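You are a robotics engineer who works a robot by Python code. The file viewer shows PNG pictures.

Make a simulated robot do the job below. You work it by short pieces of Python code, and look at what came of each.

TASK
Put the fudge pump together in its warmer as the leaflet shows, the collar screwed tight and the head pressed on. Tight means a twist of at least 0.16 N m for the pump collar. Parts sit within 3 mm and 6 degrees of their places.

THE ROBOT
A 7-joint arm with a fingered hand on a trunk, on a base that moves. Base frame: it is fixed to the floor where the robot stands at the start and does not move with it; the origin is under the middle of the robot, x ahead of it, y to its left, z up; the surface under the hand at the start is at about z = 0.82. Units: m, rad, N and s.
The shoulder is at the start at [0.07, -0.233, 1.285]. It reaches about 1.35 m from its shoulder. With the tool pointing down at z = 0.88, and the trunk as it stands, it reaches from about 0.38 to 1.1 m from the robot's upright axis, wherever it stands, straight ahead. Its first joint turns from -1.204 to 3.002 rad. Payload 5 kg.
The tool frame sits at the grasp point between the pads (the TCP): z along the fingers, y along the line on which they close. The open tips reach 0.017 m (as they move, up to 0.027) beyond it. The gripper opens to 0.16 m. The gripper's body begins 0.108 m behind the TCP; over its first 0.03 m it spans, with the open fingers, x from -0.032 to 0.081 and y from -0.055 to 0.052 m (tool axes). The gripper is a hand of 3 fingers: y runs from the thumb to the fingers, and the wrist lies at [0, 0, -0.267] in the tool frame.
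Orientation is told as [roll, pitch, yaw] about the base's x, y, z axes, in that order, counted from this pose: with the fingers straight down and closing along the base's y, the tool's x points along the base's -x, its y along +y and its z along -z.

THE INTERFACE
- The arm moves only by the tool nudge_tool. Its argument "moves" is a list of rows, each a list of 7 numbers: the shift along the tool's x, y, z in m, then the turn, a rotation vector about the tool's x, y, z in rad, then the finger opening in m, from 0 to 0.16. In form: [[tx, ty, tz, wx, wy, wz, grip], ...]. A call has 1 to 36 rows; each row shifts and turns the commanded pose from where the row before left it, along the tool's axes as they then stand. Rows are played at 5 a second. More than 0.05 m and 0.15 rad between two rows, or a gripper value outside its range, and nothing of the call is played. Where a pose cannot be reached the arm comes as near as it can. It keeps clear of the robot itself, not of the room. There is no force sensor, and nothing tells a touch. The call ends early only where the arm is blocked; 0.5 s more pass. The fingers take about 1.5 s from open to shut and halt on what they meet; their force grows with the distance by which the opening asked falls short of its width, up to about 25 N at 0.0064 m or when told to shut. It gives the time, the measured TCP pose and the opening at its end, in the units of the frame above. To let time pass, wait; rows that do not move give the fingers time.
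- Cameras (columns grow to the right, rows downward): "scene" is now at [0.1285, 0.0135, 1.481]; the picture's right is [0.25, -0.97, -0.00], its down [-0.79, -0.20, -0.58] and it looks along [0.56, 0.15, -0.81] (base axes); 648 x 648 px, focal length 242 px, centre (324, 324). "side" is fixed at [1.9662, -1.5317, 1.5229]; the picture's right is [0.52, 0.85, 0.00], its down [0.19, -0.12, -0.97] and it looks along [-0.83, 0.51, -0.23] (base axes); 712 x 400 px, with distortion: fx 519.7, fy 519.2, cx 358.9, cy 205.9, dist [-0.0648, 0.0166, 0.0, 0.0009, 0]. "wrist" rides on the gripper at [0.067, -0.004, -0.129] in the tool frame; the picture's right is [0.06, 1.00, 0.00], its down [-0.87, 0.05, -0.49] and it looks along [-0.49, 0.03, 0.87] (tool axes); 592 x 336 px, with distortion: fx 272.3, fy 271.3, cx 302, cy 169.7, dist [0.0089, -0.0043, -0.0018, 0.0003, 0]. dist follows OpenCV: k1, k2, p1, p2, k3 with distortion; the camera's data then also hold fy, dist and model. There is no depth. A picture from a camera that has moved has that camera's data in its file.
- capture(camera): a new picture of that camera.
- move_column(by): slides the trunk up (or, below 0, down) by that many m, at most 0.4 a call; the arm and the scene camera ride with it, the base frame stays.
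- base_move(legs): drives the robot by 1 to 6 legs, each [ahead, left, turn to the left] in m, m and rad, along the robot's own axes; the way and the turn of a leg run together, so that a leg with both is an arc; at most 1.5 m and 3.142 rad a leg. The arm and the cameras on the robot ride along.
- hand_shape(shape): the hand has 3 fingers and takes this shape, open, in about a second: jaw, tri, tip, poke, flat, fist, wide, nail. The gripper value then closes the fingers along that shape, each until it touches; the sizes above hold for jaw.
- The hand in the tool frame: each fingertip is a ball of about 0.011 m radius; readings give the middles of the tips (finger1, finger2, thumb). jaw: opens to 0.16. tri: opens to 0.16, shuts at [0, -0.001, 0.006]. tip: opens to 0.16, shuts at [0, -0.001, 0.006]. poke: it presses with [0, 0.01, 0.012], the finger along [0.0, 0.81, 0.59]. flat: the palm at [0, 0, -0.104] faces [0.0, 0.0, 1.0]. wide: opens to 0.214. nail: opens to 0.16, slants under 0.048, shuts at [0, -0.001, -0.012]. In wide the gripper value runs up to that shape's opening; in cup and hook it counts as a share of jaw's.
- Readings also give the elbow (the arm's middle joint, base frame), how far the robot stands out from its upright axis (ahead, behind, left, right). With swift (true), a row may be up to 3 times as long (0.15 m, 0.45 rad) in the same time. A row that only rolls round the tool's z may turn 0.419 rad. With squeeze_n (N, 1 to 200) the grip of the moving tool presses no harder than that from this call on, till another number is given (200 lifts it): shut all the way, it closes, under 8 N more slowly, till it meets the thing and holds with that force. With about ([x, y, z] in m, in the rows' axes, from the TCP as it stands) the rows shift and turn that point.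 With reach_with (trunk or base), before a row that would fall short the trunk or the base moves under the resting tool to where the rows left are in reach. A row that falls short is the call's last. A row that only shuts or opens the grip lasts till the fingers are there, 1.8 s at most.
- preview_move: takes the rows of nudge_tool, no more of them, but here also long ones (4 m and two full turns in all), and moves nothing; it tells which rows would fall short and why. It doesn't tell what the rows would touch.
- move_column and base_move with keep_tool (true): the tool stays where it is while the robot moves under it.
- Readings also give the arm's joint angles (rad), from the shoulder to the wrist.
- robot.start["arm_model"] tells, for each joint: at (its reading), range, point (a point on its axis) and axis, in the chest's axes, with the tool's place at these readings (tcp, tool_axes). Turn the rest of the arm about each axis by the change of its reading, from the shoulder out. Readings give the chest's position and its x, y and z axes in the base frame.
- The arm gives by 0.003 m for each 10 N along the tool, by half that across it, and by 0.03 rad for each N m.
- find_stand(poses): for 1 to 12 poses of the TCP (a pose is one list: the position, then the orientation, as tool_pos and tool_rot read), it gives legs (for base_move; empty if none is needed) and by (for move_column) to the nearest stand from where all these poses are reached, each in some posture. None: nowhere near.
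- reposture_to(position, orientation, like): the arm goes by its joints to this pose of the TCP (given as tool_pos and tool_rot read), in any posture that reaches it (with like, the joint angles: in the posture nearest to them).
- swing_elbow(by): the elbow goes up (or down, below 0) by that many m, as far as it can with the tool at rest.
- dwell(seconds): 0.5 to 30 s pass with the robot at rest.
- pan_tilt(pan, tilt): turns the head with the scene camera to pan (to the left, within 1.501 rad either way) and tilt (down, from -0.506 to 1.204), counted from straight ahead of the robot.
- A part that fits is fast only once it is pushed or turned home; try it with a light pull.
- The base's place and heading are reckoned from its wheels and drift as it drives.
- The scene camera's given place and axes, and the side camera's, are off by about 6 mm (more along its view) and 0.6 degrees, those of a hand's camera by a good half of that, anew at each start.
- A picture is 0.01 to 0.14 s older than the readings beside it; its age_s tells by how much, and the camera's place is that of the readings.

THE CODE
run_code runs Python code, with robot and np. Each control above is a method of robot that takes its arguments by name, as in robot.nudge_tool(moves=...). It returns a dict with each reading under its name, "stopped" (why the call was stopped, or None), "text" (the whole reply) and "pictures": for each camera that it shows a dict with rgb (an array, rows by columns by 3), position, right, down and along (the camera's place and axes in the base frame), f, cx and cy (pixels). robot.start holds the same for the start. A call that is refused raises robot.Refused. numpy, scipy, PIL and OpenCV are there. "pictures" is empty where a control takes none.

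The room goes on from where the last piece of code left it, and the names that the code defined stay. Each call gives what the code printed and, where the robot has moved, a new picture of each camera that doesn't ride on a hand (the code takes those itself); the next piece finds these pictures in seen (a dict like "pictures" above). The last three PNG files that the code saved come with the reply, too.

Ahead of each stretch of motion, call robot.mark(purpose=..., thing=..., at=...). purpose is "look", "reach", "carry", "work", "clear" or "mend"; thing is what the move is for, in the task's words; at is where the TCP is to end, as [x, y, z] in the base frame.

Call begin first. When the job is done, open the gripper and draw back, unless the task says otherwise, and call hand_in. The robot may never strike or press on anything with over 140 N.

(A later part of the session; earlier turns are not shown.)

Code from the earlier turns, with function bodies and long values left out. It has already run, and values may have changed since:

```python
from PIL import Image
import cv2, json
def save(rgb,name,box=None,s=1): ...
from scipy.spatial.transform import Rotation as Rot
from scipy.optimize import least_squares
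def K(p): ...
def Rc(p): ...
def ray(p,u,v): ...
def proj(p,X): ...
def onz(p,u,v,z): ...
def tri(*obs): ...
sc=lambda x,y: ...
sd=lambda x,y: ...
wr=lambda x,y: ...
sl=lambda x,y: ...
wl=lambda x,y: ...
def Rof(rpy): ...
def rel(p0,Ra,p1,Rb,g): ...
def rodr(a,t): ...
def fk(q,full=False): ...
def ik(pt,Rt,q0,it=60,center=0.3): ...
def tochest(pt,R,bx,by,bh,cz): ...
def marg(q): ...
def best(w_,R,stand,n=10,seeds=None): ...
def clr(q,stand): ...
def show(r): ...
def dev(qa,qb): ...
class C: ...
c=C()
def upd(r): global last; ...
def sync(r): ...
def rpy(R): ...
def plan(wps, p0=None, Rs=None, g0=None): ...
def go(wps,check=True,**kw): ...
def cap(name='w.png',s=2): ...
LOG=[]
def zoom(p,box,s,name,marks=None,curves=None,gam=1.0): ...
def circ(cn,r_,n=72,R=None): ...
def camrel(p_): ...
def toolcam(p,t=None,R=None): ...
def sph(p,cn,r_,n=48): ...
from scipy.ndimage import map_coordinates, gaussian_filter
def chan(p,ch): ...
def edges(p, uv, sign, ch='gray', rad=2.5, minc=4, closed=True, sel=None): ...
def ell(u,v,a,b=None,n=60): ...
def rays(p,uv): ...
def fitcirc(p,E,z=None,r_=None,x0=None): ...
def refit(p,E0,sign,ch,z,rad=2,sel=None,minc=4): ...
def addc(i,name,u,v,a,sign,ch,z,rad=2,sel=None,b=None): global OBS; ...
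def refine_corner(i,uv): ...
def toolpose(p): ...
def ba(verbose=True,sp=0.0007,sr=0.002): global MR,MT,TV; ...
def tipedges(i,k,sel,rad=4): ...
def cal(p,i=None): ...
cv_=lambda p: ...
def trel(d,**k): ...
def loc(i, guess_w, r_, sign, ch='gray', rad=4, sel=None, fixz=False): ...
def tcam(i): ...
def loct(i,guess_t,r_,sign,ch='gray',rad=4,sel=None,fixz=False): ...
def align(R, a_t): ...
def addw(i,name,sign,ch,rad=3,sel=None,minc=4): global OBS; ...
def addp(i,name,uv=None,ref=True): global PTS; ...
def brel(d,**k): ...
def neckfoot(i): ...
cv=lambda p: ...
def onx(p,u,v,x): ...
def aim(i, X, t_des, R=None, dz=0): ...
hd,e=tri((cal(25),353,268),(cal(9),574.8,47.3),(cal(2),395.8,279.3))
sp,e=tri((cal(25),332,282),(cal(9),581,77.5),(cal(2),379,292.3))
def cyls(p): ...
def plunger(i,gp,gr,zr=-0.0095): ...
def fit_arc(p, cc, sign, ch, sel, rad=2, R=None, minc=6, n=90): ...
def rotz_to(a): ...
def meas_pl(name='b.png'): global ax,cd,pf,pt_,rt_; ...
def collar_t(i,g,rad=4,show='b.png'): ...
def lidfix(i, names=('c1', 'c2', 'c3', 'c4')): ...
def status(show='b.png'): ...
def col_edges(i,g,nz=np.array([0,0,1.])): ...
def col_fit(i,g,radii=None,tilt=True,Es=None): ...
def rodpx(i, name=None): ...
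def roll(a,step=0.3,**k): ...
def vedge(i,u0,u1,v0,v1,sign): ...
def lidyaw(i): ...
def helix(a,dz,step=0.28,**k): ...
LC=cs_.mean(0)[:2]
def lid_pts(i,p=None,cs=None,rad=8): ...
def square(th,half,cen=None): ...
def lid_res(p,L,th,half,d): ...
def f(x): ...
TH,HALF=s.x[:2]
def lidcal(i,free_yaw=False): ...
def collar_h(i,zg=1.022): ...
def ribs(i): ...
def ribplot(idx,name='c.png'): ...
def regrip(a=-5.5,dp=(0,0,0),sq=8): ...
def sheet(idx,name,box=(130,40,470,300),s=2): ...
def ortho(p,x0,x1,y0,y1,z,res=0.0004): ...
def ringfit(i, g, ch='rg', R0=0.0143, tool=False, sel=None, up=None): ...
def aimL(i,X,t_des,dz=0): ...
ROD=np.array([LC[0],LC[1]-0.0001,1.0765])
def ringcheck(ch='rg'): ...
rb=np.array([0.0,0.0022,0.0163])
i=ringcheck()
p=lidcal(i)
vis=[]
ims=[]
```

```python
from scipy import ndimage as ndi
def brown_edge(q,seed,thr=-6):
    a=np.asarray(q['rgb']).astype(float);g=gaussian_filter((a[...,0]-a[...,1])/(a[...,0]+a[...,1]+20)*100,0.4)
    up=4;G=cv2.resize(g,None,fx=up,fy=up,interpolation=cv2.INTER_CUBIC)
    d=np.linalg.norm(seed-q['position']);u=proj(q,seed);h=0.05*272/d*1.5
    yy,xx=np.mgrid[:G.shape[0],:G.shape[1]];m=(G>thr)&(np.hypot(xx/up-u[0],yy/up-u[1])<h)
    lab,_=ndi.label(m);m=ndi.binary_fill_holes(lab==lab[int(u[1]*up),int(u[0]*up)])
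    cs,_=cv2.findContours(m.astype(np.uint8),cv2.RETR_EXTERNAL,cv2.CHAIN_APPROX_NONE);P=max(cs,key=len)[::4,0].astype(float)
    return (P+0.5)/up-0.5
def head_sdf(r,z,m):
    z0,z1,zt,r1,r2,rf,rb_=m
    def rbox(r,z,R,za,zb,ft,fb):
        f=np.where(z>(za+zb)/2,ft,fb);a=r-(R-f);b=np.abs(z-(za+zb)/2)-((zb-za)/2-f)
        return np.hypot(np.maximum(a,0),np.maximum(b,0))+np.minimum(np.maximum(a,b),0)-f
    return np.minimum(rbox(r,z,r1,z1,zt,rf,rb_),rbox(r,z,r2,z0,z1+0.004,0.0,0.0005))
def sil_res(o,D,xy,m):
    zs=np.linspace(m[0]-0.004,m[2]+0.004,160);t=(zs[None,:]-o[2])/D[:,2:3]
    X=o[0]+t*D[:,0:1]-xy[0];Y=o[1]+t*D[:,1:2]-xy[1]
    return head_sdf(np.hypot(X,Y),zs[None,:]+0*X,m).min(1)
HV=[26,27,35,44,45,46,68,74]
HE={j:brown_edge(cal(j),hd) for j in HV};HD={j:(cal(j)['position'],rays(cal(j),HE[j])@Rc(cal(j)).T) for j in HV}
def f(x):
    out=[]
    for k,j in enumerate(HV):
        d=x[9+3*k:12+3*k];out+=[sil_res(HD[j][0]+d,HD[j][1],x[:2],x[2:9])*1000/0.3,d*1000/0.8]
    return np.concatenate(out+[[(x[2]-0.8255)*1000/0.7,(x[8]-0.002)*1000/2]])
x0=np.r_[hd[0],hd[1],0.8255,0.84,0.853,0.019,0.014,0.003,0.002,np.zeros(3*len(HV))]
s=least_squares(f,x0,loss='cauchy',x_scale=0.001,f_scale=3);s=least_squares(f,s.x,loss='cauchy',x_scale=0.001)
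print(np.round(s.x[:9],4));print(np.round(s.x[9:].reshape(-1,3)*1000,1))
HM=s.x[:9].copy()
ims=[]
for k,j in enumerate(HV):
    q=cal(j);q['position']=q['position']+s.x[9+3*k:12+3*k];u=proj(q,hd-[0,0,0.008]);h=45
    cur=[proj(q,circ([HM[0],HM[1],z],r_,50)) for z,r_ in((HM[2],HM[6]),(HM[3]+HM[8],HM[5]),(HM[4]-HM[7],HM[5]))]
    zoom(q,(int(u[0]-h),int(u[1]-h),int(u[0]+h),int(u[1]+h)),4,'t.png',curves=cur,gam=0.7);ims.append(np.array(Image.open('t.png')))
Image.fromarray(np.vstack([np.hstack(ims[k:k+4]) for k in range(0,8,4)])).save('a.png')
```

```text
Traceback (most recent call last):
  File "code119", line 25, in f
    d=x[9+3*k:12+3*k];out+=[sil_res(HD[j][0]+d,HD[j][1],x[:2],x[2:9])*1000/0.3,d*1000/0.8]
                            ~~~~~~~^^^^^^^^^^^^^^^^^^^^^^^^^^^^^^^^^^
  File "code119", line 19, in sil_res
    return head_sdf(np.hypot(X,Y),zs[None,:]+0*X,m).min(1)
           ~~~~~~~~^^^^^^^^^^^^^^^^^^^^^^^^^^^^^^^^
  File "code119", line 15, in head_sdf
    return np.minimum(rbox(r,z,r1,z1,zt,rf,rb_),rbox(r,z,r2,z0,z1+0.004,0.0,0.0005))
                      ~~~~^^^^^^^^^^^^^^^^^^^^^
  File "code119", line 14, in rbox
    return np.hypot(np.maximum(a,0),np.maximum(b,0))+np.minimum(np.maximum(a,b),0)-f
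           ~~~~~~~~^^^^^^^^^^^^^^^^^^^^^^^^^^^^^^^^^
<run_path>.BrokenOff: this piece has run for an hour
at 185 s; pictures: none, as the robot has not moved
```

```python
import time
print({j:len(HE[j]) for j in HV})
t0=time.time();r_=f(x0);print(time.time()-t0,len(r_))
try: print(s.x[:9],s.nfev)
except Exception as e: print(e)
```

```text
{26: 179, 27: 204, 35: 181, 44: 733, 45: 877, 46: 680, 68: 272, 74: 301}
0.09310102462768555 3453
[ 0.3269  0.0782  0.     -0.0001 -0.0008 -0.0001 -0.0001  0.0014 -0.0003] 14
at 185 s; pictures: none, as the robot has not moved
```

```python
AA=np.linspace(0,2*np.pi,90,endpoint=False);CS=np.c_[np.cos(AA),np.sin(AA)]
def head_pts(m,part):
    # m: hub height, knob height, r1, r2, top fillet, bottom fillet; origin at the hub's foot, z up
    h2,h1,r1,r2,rf,rb_=m
    if part=='hub': prof=[(r2,0),(r2,h2)]
    else:
        a=np.linspace(0,np.pi/2,5);prof=[(r1-rf+rf*np.cos(t),h2+h1-rf+rf*np.sin(t)) for t in a]+[(r1-rb_+rb_*np.cos(t),h2+rb_-rb_*np.sin(t)) for t in a]
    return np.vstack([np.c_[CS*r,np.full(len(CS),z)] for r,z in prof])
def head_edges(q,o,m,Rh=np.eye(3),rad=2.5,ch='g',minc=14,sign=1,sel=None):
    g=gaussian_filter(chan(q,ch),0.5);U={k:proj(q,o+head_pts(m,k)@Rh.T) for k in('hub','knob')}
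    H={k:cv2.convexHull(U[k].astype(np.float32)) for k in U};out={}
    for k,o_ in(('hub','knob'),('knob','hub')):
        L=[];ss=np.arange(-rad-.5,rad+.51,0.1)
        for n in CS:
            e=U[k][(U[k]@n).argmax()]
            if cv2.pointPolygonTest(H[o_],(float(e[0]),float(e[1])),True)>-2.0: continue
            if sel is not None and not sel(e): continue
            P=e+ss[:,None]*n
            if P.min()<1 or P[:,0].max()>589 or P[:,1].max()>333: continue
            v=map_coordinates(g,[P[:,1],P[:,0]],order=1);d=(v[10:]-v[:-10]);d=d*sign if sign else np.abs(d);kk=d.argmax()
            if d[kk]>minc and 0<kk<len(d)-1: L.append(np.r_[e+ss[kk+5]*n,n])
        out[k]=np.array(L).reshape(-1,4)
    return out
def head_res(q,Ed,o,m,Rh=np.eye(3)):
    return np.concatenate([(Ed[k][:,:2]*Ed[k][:,2:]).sum(1)-(proj(q,o+head_pts(m,k)@Rh.T)@Ed[k][:,2:].T).max(0) for k in Ed if len(Ed[k])]+[np.zeros(0)])
QV={j:cal(j) for j in HV}
x=np.r_[hd[0],hd[1],0.8255,0.015,0.012,0.019,0.014,0.003,0.002,np.zeros(3*len(HV))]
t0=time.time()
for it in range(4):
    ED={j:head_edges(QV[j],x[:3]+x[9+3*k:12+3*k],x[3:9],rad=4 if it<2 else 1.8) for k,j in enumerate(HV)}
    def f(x): return np.concatenate([head_res(QV[j],ED[j],x[:3]+x[9+3*k:12+3*k],x[3:9])/0.3 for k,j in enumerate(HV)]+[x[9:]/0.0003,[(x[2]-0.8255)/0.0003,(x[8]-0.002)/0.001]])
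    x=least_squares(f,x,loss='soft_l1',x_scale=0.001,max_nfev=8).x
    print(np.round(x[:9],4),time.time()-t0)
    if time.time()-t0>100: break
print(np.round(x[9:].reshape(-1,3)*1000,1));HM=x[3:9].copy();H0=x[:3].copy()
ims=[]
for k,j in enumerate(HV):
    q=QV[j];o=x[:3]+x[9+3*k:12+3*k];u=proj(q,hd-[0,0,0.008]);h=45;bx=(int(u[0]-h),int(u[1]-h),int(u[0]-h)+90,int(u[1]-h)+90)
    cur=[proj(q,circ(o+[0,0,z],r_,50)) for z,r_ in((0,HM[3]),(HM[0]+HM[5],HM[2]),(HM[0]+HM[1]-HM[4],HM[2]))]
    zoom(q,bx,4,'t.png',curves=cur,gam=0.7);ims.append(np.array(Image.open('t.png')))
Image.fromarray(np.vstack([np.hstack(ims[k:k+4]) for k in range(0,8,4)])).save('a.png')
```

```text
[0.7466 0.3991 0.8238 0.0178 0.0133 0.0196 0.0143 0.0051 0.0024] 3.345456600189209
[0.7467 0.3991 0.8241 0.0181 0.0126 0.0197 0.0147 0.0054 0.0021] 7.509039640426636
[0.7467 0.3992 0.8239 0.0182 0.0112 0.0198 0.0147 0.0039 0.0021] 10.625971794128418
[0.7467 0.3992 0.8239 0.0183 0.0109 0.0198 0.0147 0.0036 0.002 ] 12.770418882369995
[[-0.7  0.6 -0.1]
 [-0.1 -0.2 -0.5]
 [-0.  -0.6 -0.1]
 [ 0.1  0.3 -0.1]
 [ 0.1 -0.1 -0. ]
 [ 1.   0.1 -0.1]
 [ 0.2 -0.   0.4]
 [-0.2  0.   0.1]]
at 185 s; pictures: t.png, a.png
```

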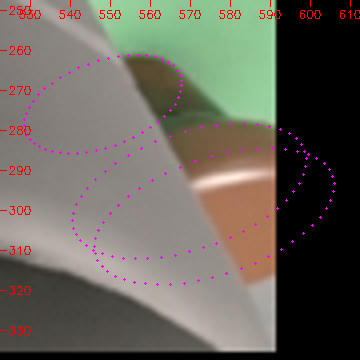

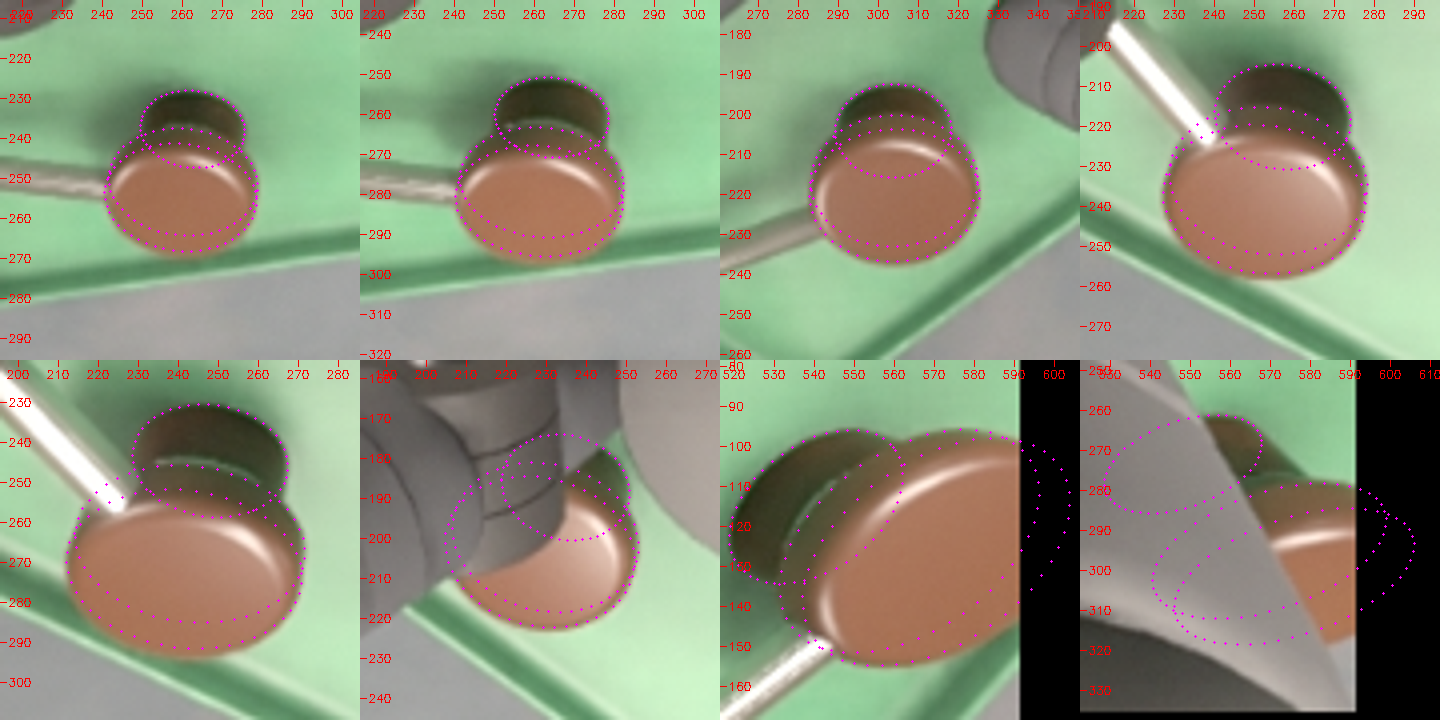

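```python
go([trel([0,-0.0012,0.0022],n=1),dict(g=0.038,n=1)])
robot.mark(purpose='clear',thing='yellow ring',at=[0.472,0.119,1.11])
go([brel([0,0,0.033],n=1),brel([0.001,0.0005,0.066],n=1)])
Rh=Rof([0,0,3.0]);ktop=H0+[0,0,HM[0]+HM[1]]
hov=ktop+[0,0,0.04]-Rh@[0,0.002,0]-np.array([0.003,0.002,-0.002])
robot.mark(purpose='reach',thing='pump head',at=[0.747,0.401,0.854])
go([dict(p=[0.487,0.140,1.115],R=Rof([0,0,0.74]),n=1),dict(p=[0.60,0.255,1.06],R=Rof([0,0,1.7]),g=0.045,w=0.145),dict(p=hov+[-0.018,-0.018,0.04],R=Rof([0,0,2.8]),g=0.05,w=0.145),dict(p=hov,R=Rh,n=2),dict(n=1)])
cap('w.png');i=len(LOG)-1
def headfit(i,o,tool=False,tilt=False,sel=None,fixz=None,rv0=(0,0)):
    q=tcam(i) if tool else cal(i);B=np.diag([1.,-1,-1]) if tool else np.eye(3);x=np.r_[o,rv0].astype(float)
    Rm=lambda x:Rot.from_rotvec([x[3],x[4],0]).as_matrix()@B
    for it in range(3):
        Ed=head_edges(q,x[:3],HM,Rm(x),rad=4 if it==0 else 1.8,sel=sel)
        s_=least_squares(lambda x:np.r_[head_res(q,Ed,x[:3],HM,Rm(x))/0.3,x[3:]/(0.1 if tilt else 0.001),0 if fixz is None else (x[2]-fixz)/0.0002],x,loss='soft_l1',x_scale=[0.001]*3+[0.03]*2,max_nfev=10);x=s_.x
    print('foot',np.round(x,4),'n',{k:len(v) for k,v in Ed.items()},'sd',round(float(np.std(s_.fun))*0.3,2))
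    cur=[proj(q,x[:3]+np.c_[CS*r_,np.full(len(CS),z)][::2]@Rm(x).T) for z,r_ in((0,HM[3]),(HM[0]+HM[5],HM[2]),(HM[0]+HM[1]-HM[4],HM[2]))]
    return x,cur,Ed
xh,cur,Ed=headfit(i,H0);p=cal(i);print(p['tp'],p['tR'].T@(xh[:3]-p['tp']))
zoom(p,(225,35,385,205),5,'b.png',curves=cur)
```

```text
t 186.4 cmd [0.4692 0.1167 1.042 ] [0.  0.  0.6] meas [0.472, 0.1175, 1.0419] [0.001, 0.003, 0.604] w 0.0376 q [0.447, 2.218, -0.731, 2.236, -1.065, 0.332, 0.161] chest [-0.1089, 0.6194, 1.2847]
t 187.7 cmd [0.4702 0.1172 1.108 ] [0.  0.  0.6] meas [0.4734, 0.1204, 1.1067] [0.001, 0.003, 0.604] w 0.0377 q [0.456, 2.288, -0.642, 2.218, -1.115, 0.45, 0.147] chest [-0.1092, 0.6197, 1.2847]
t 192.5 cmd [0.7439 0.3991 0.8952] [0. 0. 3.] meas [0.7463, 0.3981, 0.8928] [0.0, -0.008, 3.007] w 0.0481 q [-0.805, 2.382, 0.199, 1.819, -0.709, 0.346, -1.789] chest [-0.106, 0.6213, 1.2841]
cap 80
foot [ 0.7459  0.3991  0.8244 -0.     -0.    ] n {'hub': 0, 'knob': 67} sd 0.22
[0.7456 0.3978 0.8927] [ 0.0007 -0.0014  0.0682]
at 193 s; pictures: scene, side, w.png, b.png
```

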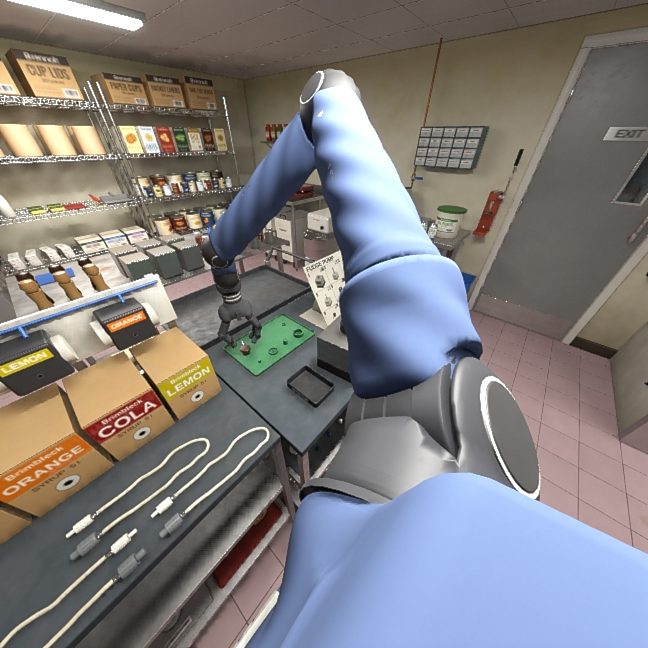

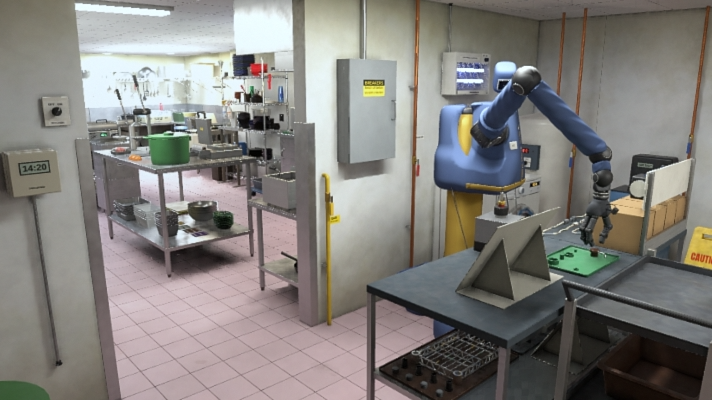

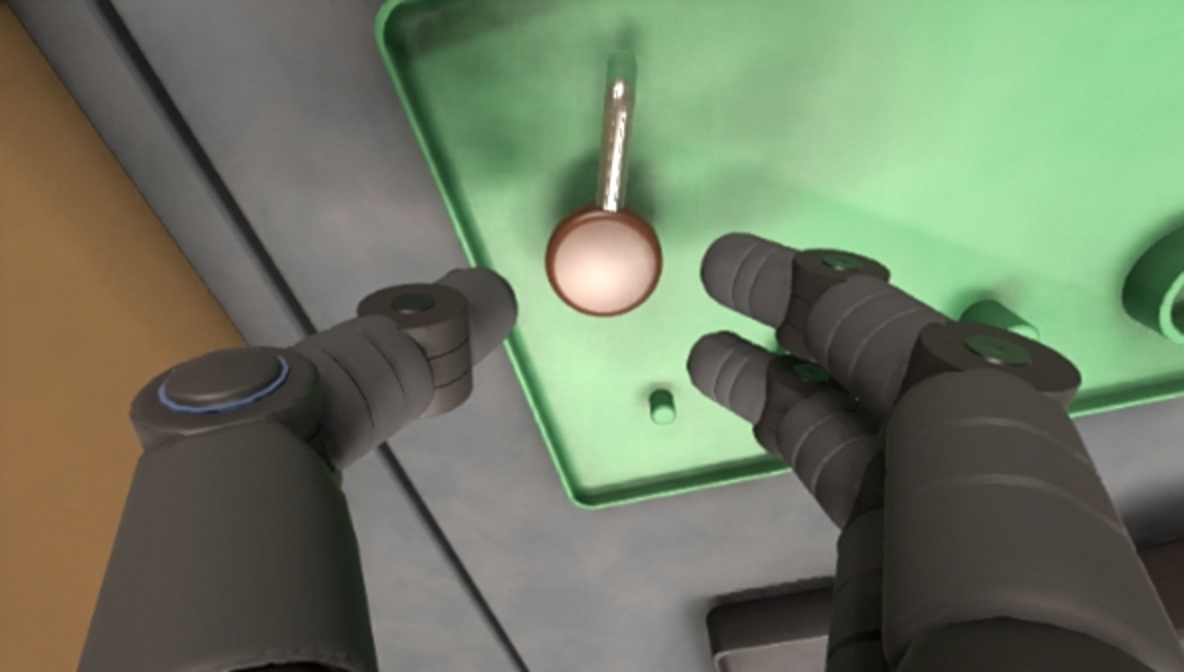

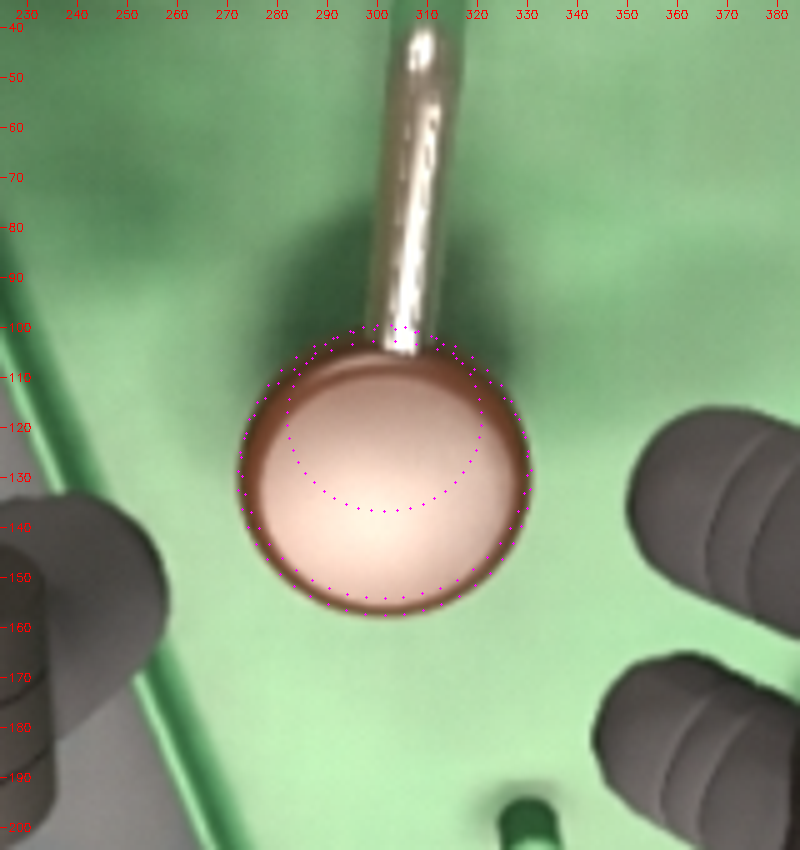

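```python
for uv in ((305.3,100),(307.3,75),(310,45)):
    X=onz(p,*uv,0.848);d=X-xh[:3];print(X,np.arctan2(d[1],d[0]),np.hypot(*d[:2]))
tgt=aim(80,xh[:3],[0.0,0.002,0.030]);print(tgt-c.p)
go([dict(p=tgt+[0,0,0.012],n=2),dict(p=tgt,n=2),dict(n=1)])
cap(None);i=len(LOG)-1
xt,cur,Ed=headfit(i,[0,0.002,0.03],tool=True);print(cal(i)['tp'],last['fingertips'])
zoom(cal(i),(225,35,385,205),5,'b.png',curves=cur)
```

```text
[0.7666 0.3952 0.848 ] -0.1882647566525721 0.021073031276095274
[0.782  0.3929 0.848 ] -0.16931683774624223 0.036584475035131965
[0.7987 0.3904 0.848 ] -0.16445390137667695 0.053473722511492475
[ 0.0008  0.0033 -0.0382]
t 193.7 cmd [0.7448 0.4024 0.8569] [0. 0. 3.] meas [0.7477, 0.4031, 0.8527] [0.0, -0.008, 3.007] w 0.0481 q [-0.878, 2.388, 0.213, 1.803, -0.67, 0.307, -1.777] chest [-0.1056, 0.6214, 1.2841]
cap 81
foot [ 0.0012  0.0033  0.028   0.     -0.    ] n {'hub': 3, 'knob': 61} sd 0.24
[0.7467 0.4026 0.8528] [[0.0152, 0.0359, 0.0061], [-0.0148, 0.0354, 0.0078], [0.0004, -0.0371, 0.0057]]
at 194 s; pictures: scene, side, b.png
```

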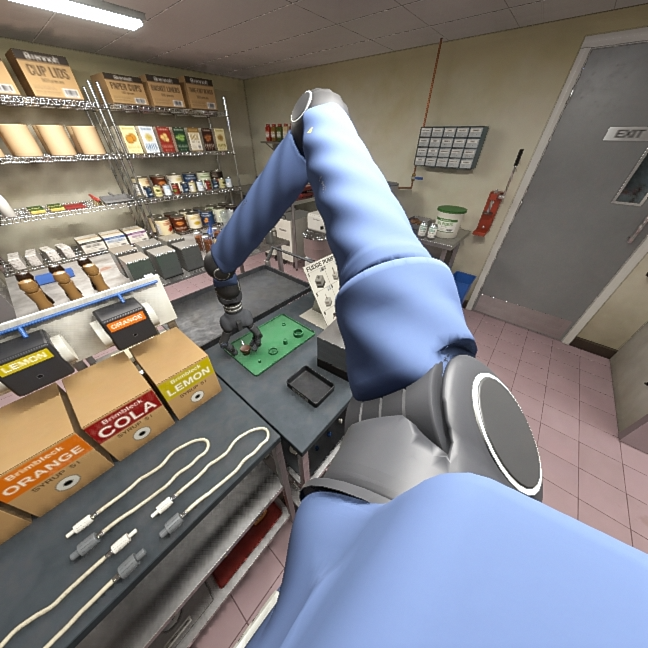

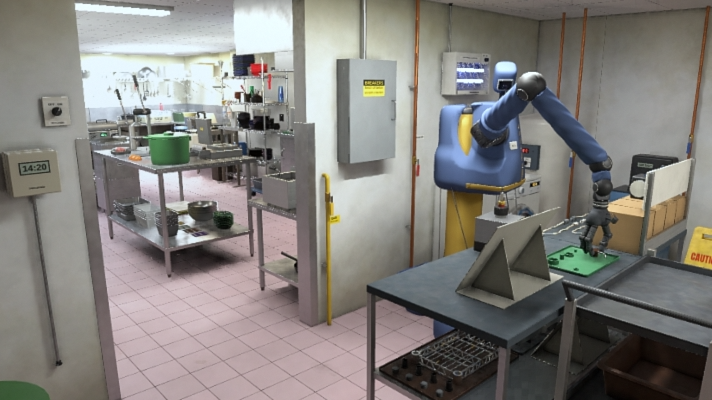

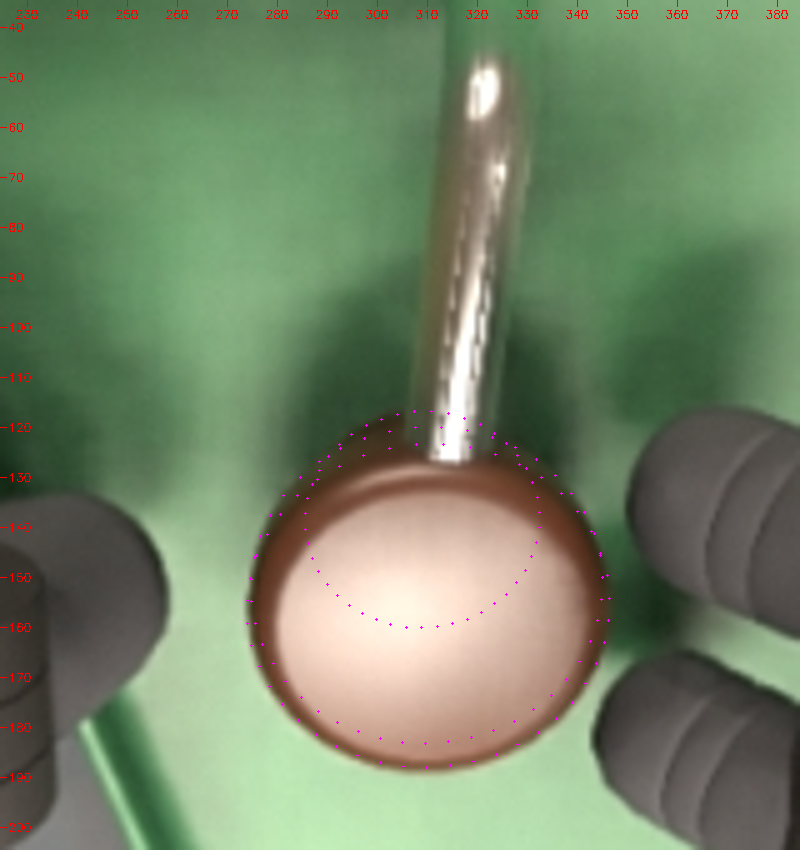

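```python
go([trel([0.0008,0.0012,-0.0013],n=1),dict(g=0.0,n=1)],squeeze_n=10)
cap(None);i=len(LOG)-1
selh=lambda e:not(e[0]<283 and 135<e[1]<178) and not(e[0]>330 and 120<e[1]<152) and not (e[0]>325 and e[1]>165) and not(abs(e[0]-312)<12 and e[1]<135)
xt,cur,Ed=headfit(i,[0,0.002,0.029],tool=True,sel=selh);print(cal(i)['tp'],last['fingertips'])
if abs(xt[2]-0.029)<0.003 and last['width']>0.028:
    robot.mark(purpose='carry',thing='pump head',at=[0.470,0.119,1.11])
    go([brel([0,0,0.016],n=2),brel([-0.004,-0.003,0.05],n=2)])
    cap('w.png');i=len(LOG)-1
    xt,cur,Ed=headfit(i,xt[:3],tool=True,sel=selh);print(last['fingertips'])
zoom(cal(i),(225,15,385,205),5,'b.png',curves=cur)
```

```text
t 195.1 cmd [0.7454 0.4011 0.8582] [0. 0. 3.] meas [0.7475, 0.4016, 0.8532] [0.0, -0.008, 3.007] w 0.0296 q [-0.874, 2.386, 0.211, 1.801, -0.672, 0.309, -1.778] chest [-0.1057, 0.6214, 1.2841]
cap 82
foot [-0.0002  0.0025  0.0301 -0.      0.    ] n {'hub': 0, 'knob': 20} sd 0.21
[0.7467 0.4005 0.8532] [[0.0159, 0.0275, 0.0063], [-0.0151, 0.0262, 0.006], [0.0, -0.0258, 0.0054]]
t 196.4 cmd [0.7414 0.3981 0.9082] [0. 0. 3.] meas [0.7425, 0.3991, 0.9043] [-0.002, -0.006, 3.009] w 0.0295 q [-0.782, 2.379, 0.201, 1.833, -0.723, 0.347, -1.787] chest [-0.1061, 0.6218, 1.2855]
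cap 83
foot [0.0008 0.0024 0.0287 0.     0.    ] n {'hub': 3, 'knob': 29} sd 0.18
[[0.0159, 0.0275, 0.0063], [-0.0151, 0.0262, 0.006], [0.0005, -0.0252, 0.0054]]
at 196 s; pictures: scene, side, w.png, b.png
```

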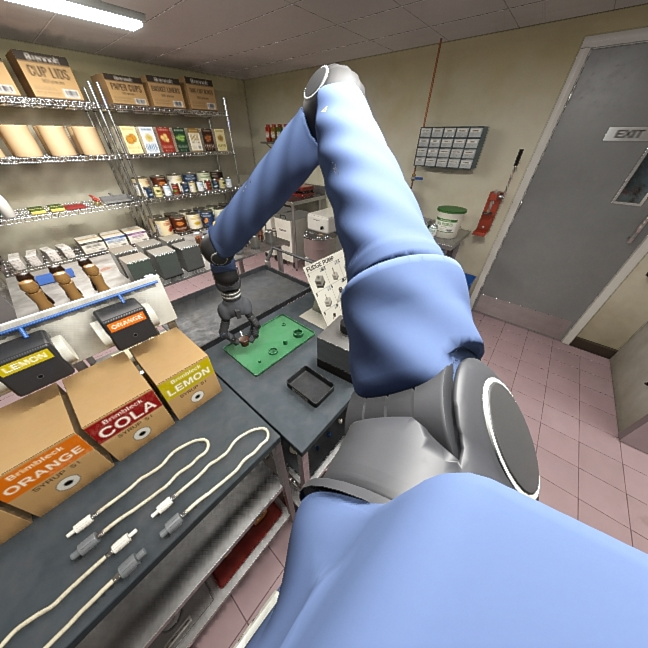

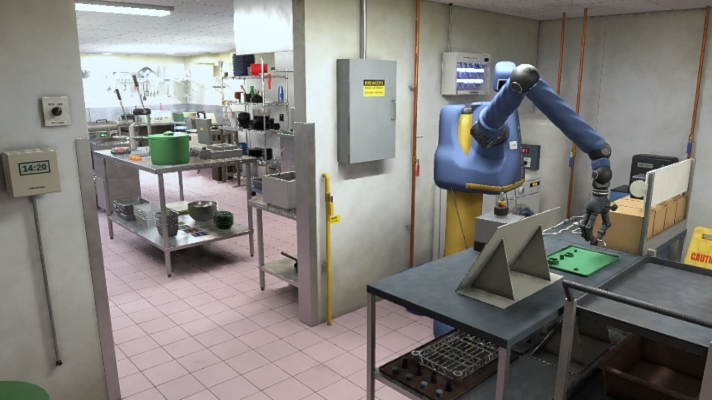

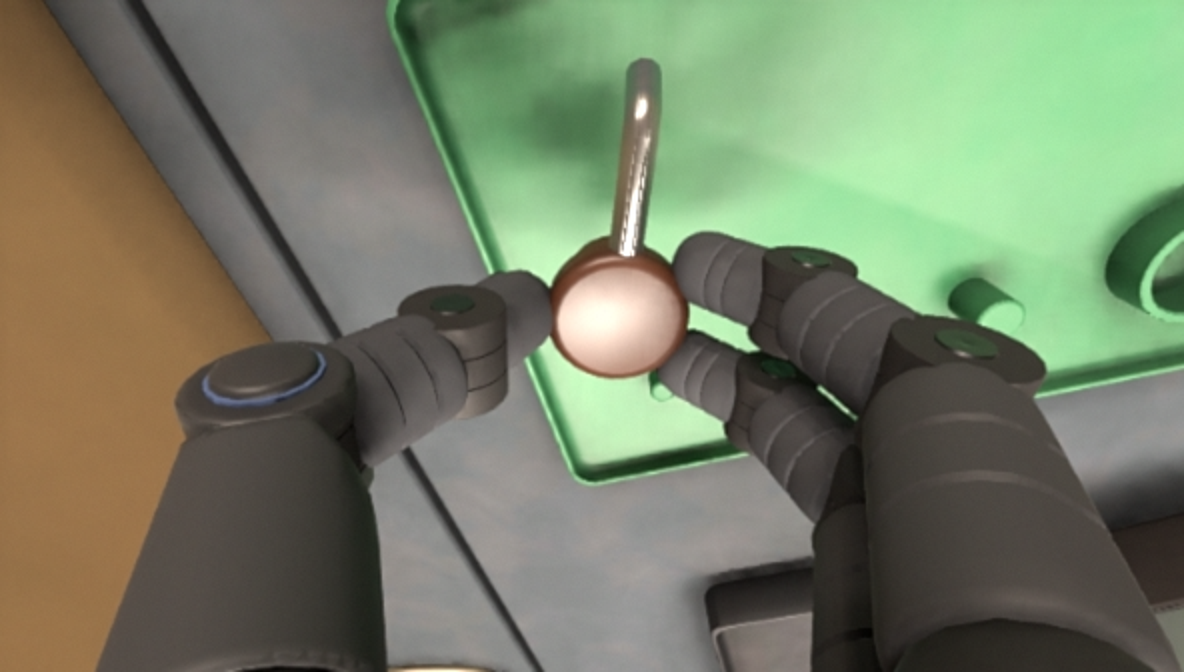

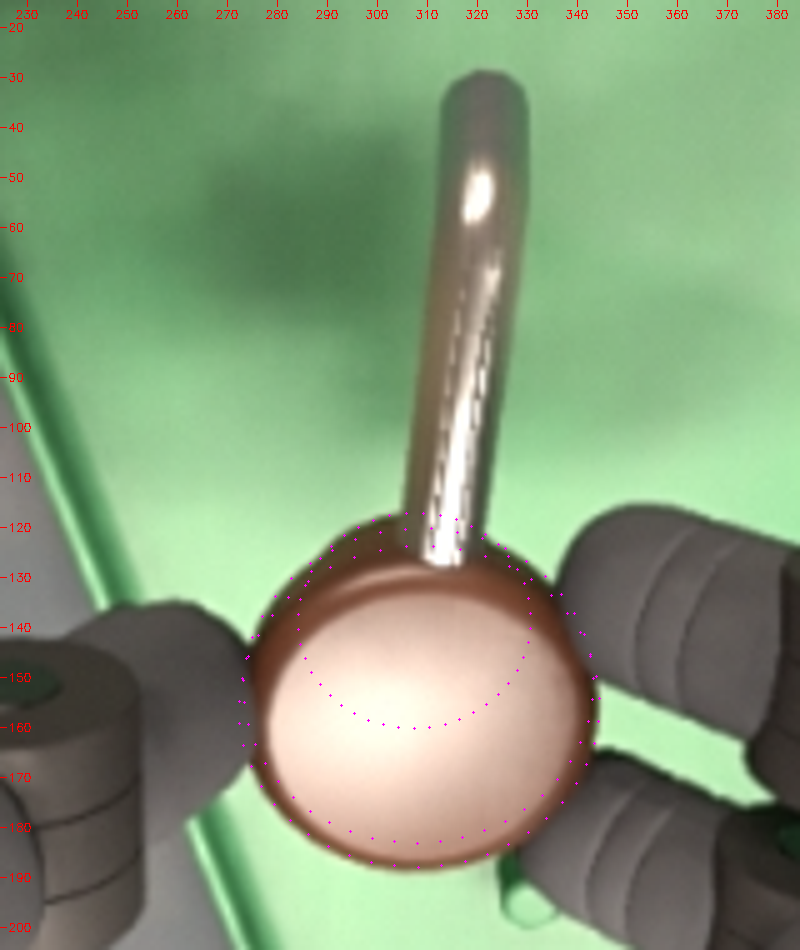

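```python
ft=np.array([0.0004,0.0024,0.0293]);tc=tcam(83);angs=[]
for uv in ((313.3,115),(315.5,95),(319.3,65),(321,52)):
    X=onz(tc,*uv,0.0055);d=X-ft;angs.append(np.arctan2(d[1],d[0]));print(X,angs[-1],np.hypot(*d[:2]))
sa=float(np.mean(angs[2:]))
# spout heading in base = yaw+pi-sa
yaw_f=TH+sa-0.004;print(sa,yaw_f)
Rf=Rof([0,0,yaw_f]);print('spout heading',np.arctan2(*(Rf@[np.cos(sa),np.sin(sa),0])[1::-1])+np.pi,TH)
fin=np.array([LC[0],LC[1],1.0775+0.005+0.0293])-Rf@[ft[0],ft[1],0]-np.array([0.0027,0.0003,-0.0012])
pre=fin+[0.016,0.02,0.018]
go([dict(p=[0.725,0.380,0.96],R=Rof([0,0,2.7]),w=0.148),dict(p=[0.60,0.255,1.095],R=Rof([0,0,1.45]),w=0.148),dict(p=pre,R=Rf,w=0.148),dict(n=1)])
cap('w.png');i=len(LOG)-1;p=lidcal(i);print(p['tp'],p['d'],p['nl'])
u=proj(p,ROD);zoom(p,(int(u[0]-40),int(u[1]-50),int(u[0]+50),int(u[1]+40)),10,'b.png',curves=[proj(p,circ(ROD,0.00575,40)),proj(p,circ([LC[0],LC[1],1.0353],0.014,60))])
```

```text
[0.0245 0.0032 0.0055] 0.03390306850099882 0.024072503435021417
[0.0347 0.0034 0.0055] 0.030529743154648882 0.034360216512297696
[0.0488 0.004  0.0055] 0.03305947686439631 0.04847316151497036
[0.0545 0.0042 0.0055] 0.03415321800066259 0.05414353002234861
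0.03360634743252945 0.3564817530808645
spout heading 0.3228754056483347 0.32687540564833506
t 201.1 cmd [0.4848 0.1368 1.131 ] [0.     0.     0.3565] meas [0.4904, 0.137, 1.1281] [-0.001, 0.008, 0.365] w 0.0295 q [0.469, 2.224, -0.534, 2.196, -1.243, 0.469, 0.4] chest [-0.1075, 0.6189, 1.2846]
cap 84
[0.4897 0.1368 1.1273] [ 0.0002 -0.0003 -0.0004  0.0003 -0.0002 -0.0011] [(1, 28), (2, 25), (3, 33)]
at 201 s; pictures: scene, side, w.png, b.png
```

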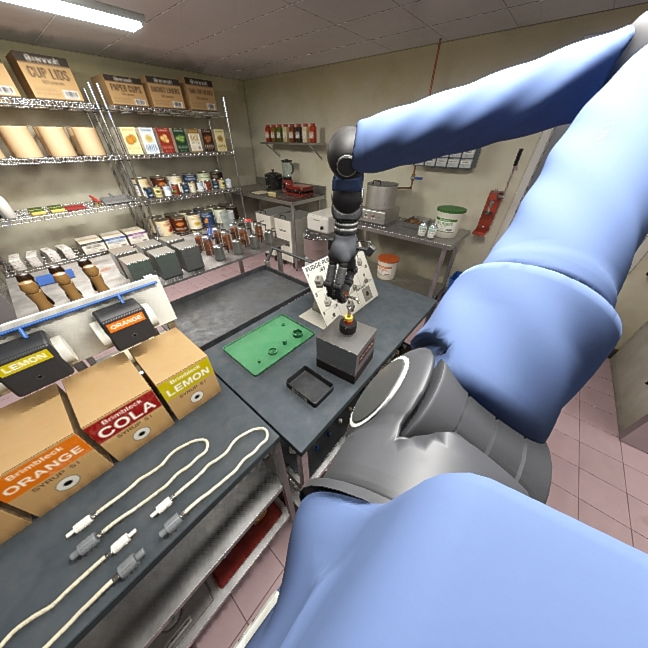

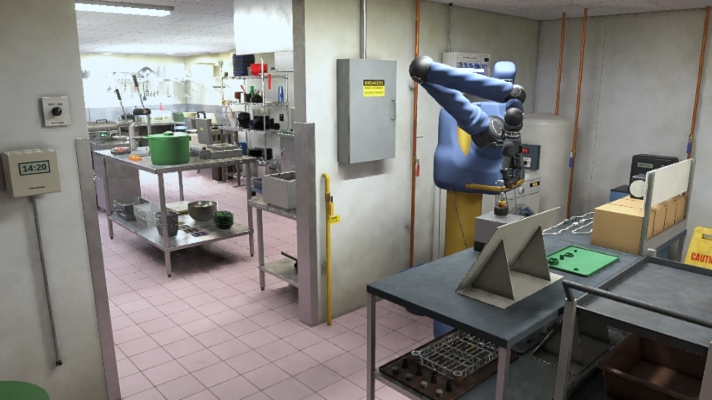

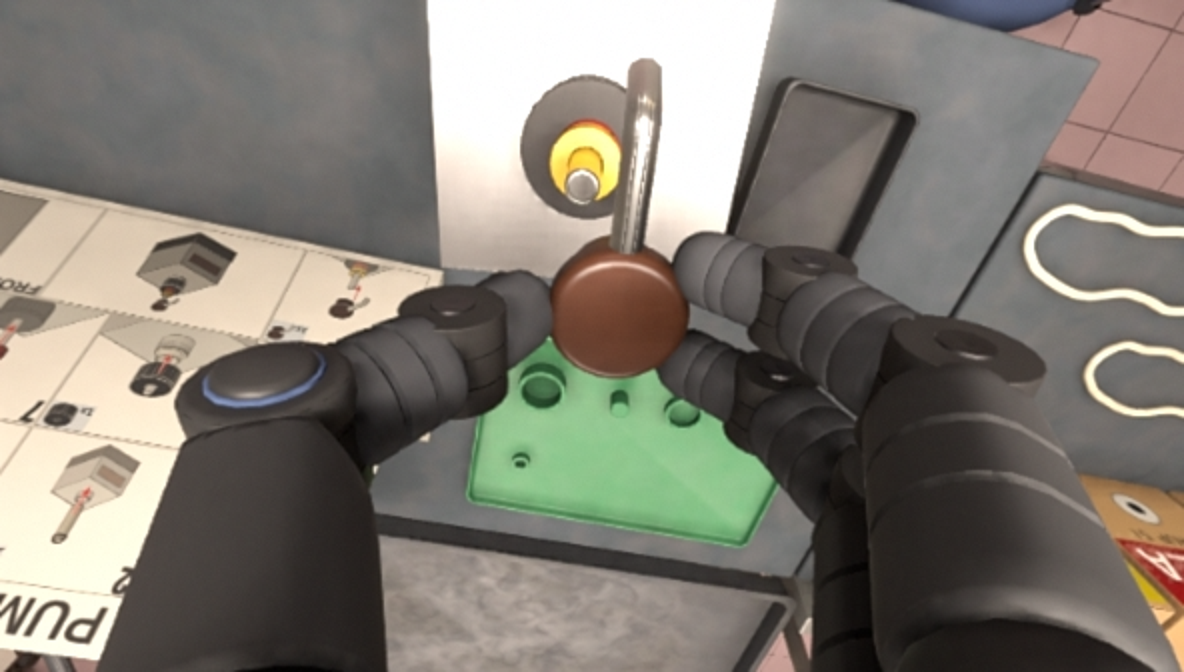

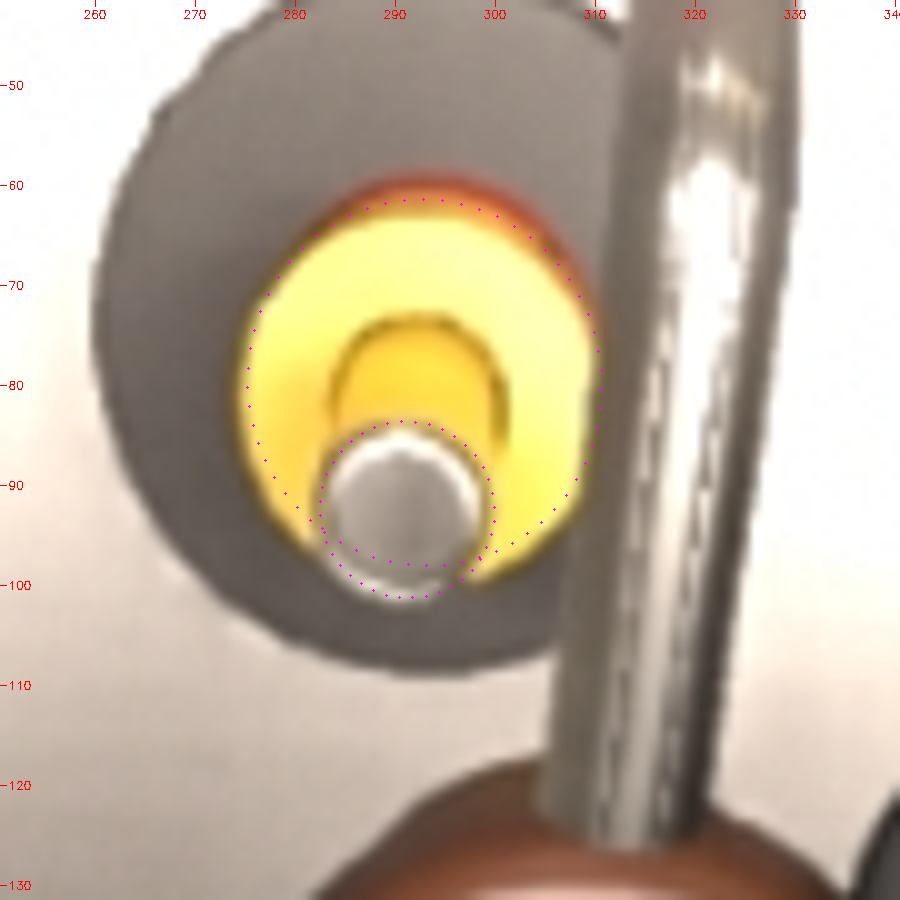

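```python
ROD=np.array([0.4704,0.1190,1.0770])
tgt=aimL(84,ROD,ft,0.0045);print(tgt-c.p)
tgt=tgt+[0.0008,0,0]
go([dict(p=tgt+[0.003,0.003,0.007],n=2),dict(p=tgt,n=1),dict(n=1)])
def headcheck(name='b.png'):
    cap(None);i=len(LOG)-1;p=lidcal(i)
    xt,cur,Ed=headfit(i,ft,tool=True,sel=selh)
    print('tp',p['tp'],'cmd-meas',c.p-p['tp'],p['d'],p['nl'],'rod in tool',p['tR'].T@(ROD-p['tp']),'tilt',p['tR'].T@[0,0,-1],'foot base',p['tp']+p['tR']@ft,last['fingertips'])
    tc=tcam(i);cur0=[proj(tc,circ(ft-[0,0,z],r_,45)) for z,r_ in((0,HM[3]),(HM[0]+HM[1]-HM[4],HM[2]))]
    zoom(p,(235,25,375,195),6,name,curves=cur0+[proj(p,circ([LC[0],LC[1],1.0143],0.029,60))],gam=0.8)
    return i
i=headcheck()
Image.fromarray(LOG[84]['rgb']).crop((50,105,210,175)).resize((1600,700),Image.BICUBIC).rotate(180).save('a.png')
```

```text
[-0.0179 -0.0198 -0.0165]
t 202.1 cmd [0.4677 0.117  1.1145] [0.     0.     0.3565] meas [0.4711, 0.1175, 1.1112] [0.001, 0.008, 0.367] w 0.0302 q [0.525, 2.238, -0.632, 2.213, -1.22, 0.442, 0.367] chest [-0.108, 0.6184, 1.2846]
cap 85
foot [0.001  0.0017 0.0275 0.0001 0.0002] n {'hub': 4, 'knob': 20} sd 0.47
tp [0.4704 0.1173 1.1107] cmd-meas [-0.0028 -0.0003  0.0038] [-0.0004 -0.0001  0.0002  0.0007 -0.0007 -0.0002] [(0, 11), (1, 28), (2, 6), (3, 34)] rod in tool [-0.0008  0.0016  0.0337] tilt [-0.0055 -0.0007  1.    ] foot base [0.469  0.1193 1.0814] [[0.0148, 0.0262, 0.0063], [-0.0152, 0.0256, 0.0058], [-0.0002, -0.0251, 0.0054]]
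at 202 s; pictures: scene, side, b.png, a.png
```

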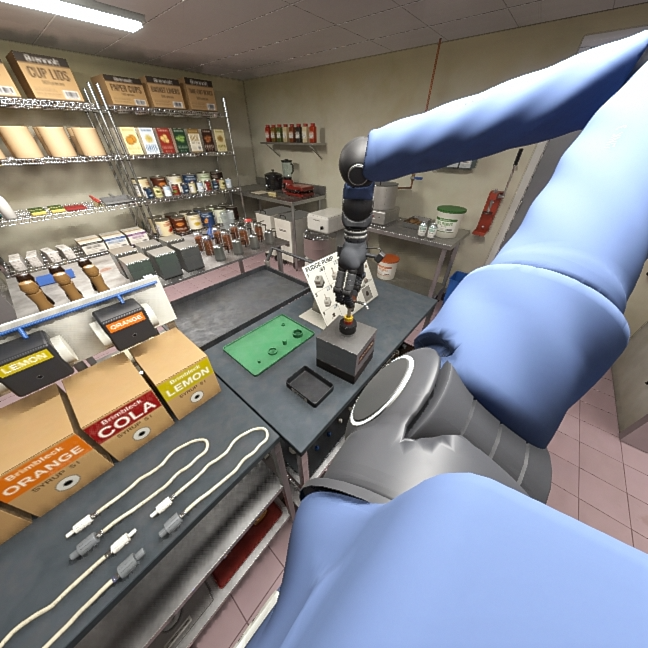

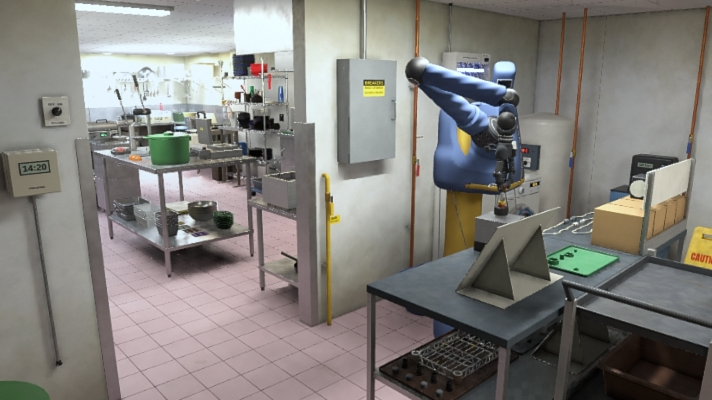

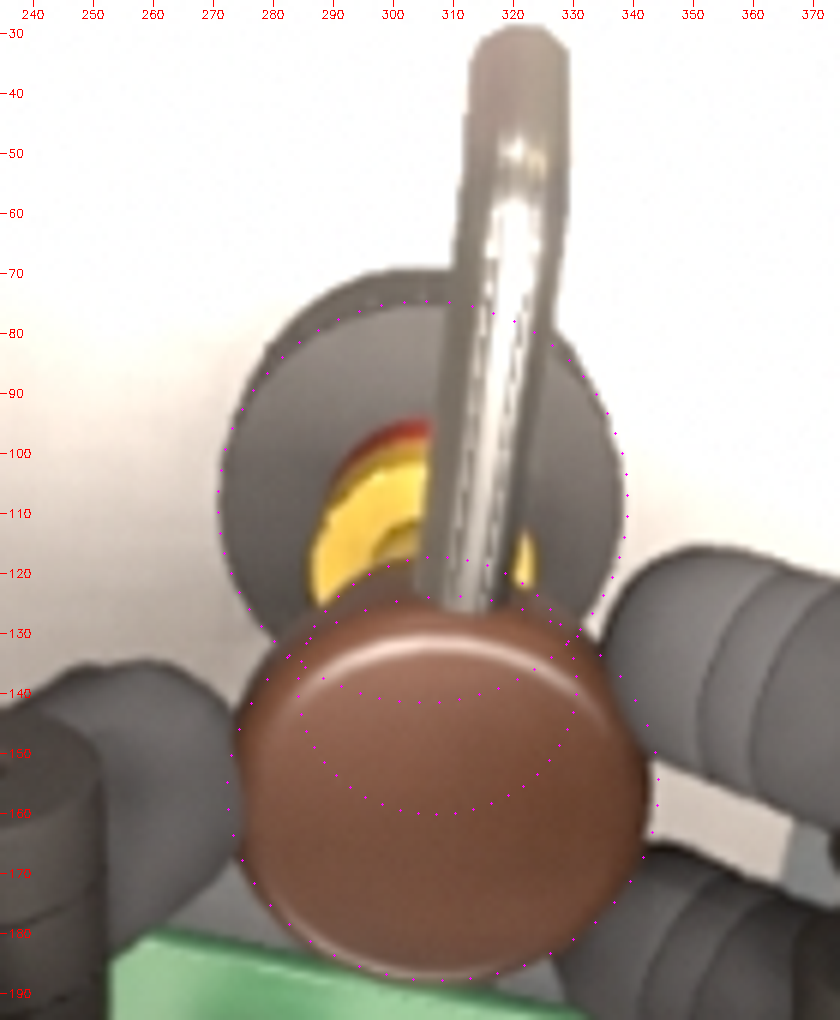

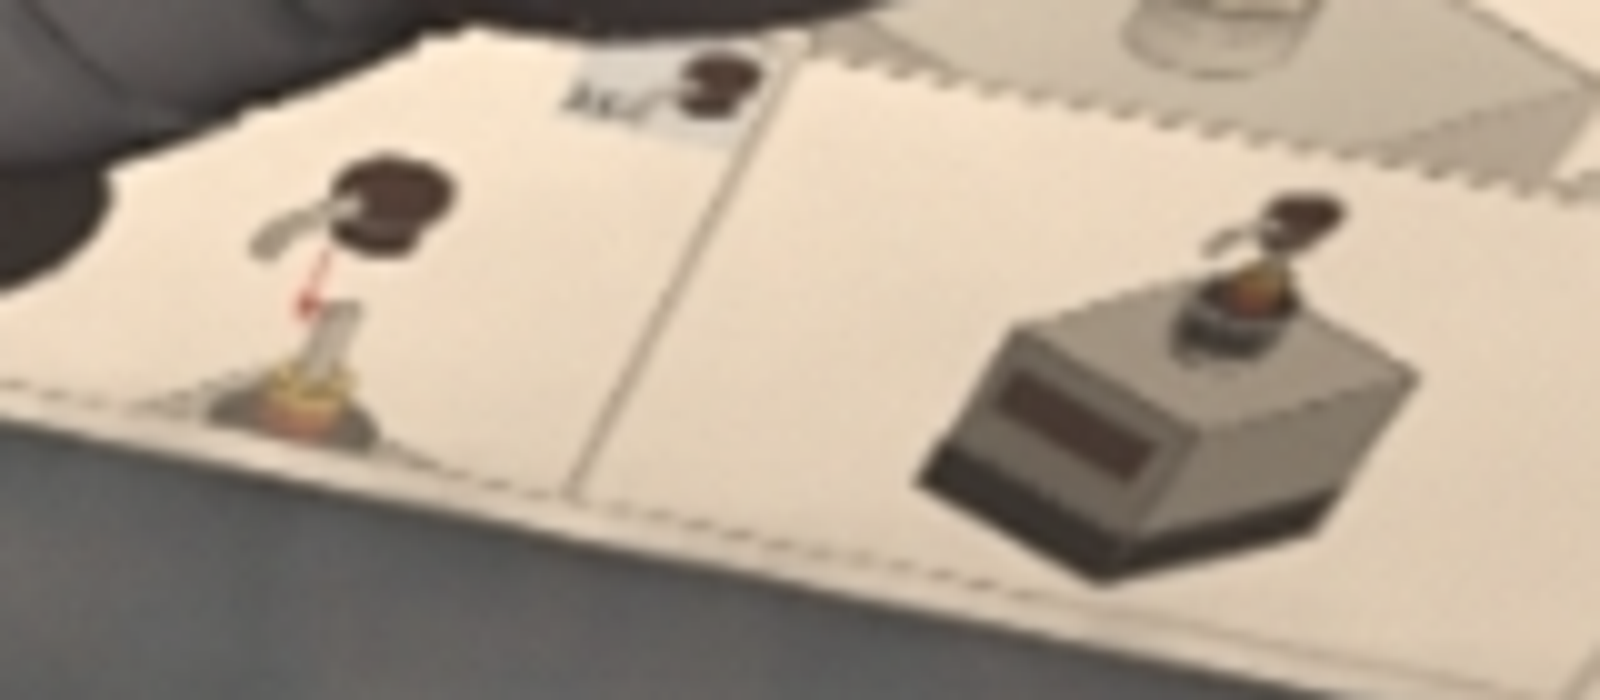

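```python
robot.mark(purpose='work',thing='pump head',at=[0.471,0.117,1.09])
go([trel([-0.0014,-0.0006,0.0015],n=1),trel([-0.0014,-0.0006,0.0045],n=1),trel([-0.0014,-0.0006,0.0125],n=2)])
i=headcheck()
```

```text
t 203.2 cmd [0.4692 0.1169 1.102 ] [0.     0.     0.3565] meas [0.4721, 0.117, 1.102] [0.001, 0.008, 0.367] w 0.0306 q [0.524, 2.227, -0.644, 2.215, -1.213, 0.424, 0.37] chest [-0.1089, 0.6193, 1.2844]
cap 86
foot [0.0007 0.0018 0.0285 0.     0.0001] n {'hub': 3, 'knob': 13} sd 0.4
tp [0.4714 0.1171 1.1016] cmd-meas [-0.0022 -0.0001  0.0004] [-0.0004 -0.0001  0.      0.0003 -0.0006 -0.0001] [(0, 9), (1, 28), (2, 5), (3, 33)] rod in tool [0.     0.0021 0.0246] tilt [-0.0067 -0.0012  1.    ] foot base [0.4699 0.1191 1.0723] [[0.0148, 0.0262, 0.0063], [-0.0152, 0.0256, 0.0058], [-0.0002, -0.0251, 0.0054]]
at 203 s; pictures: scene, side, b.png
```

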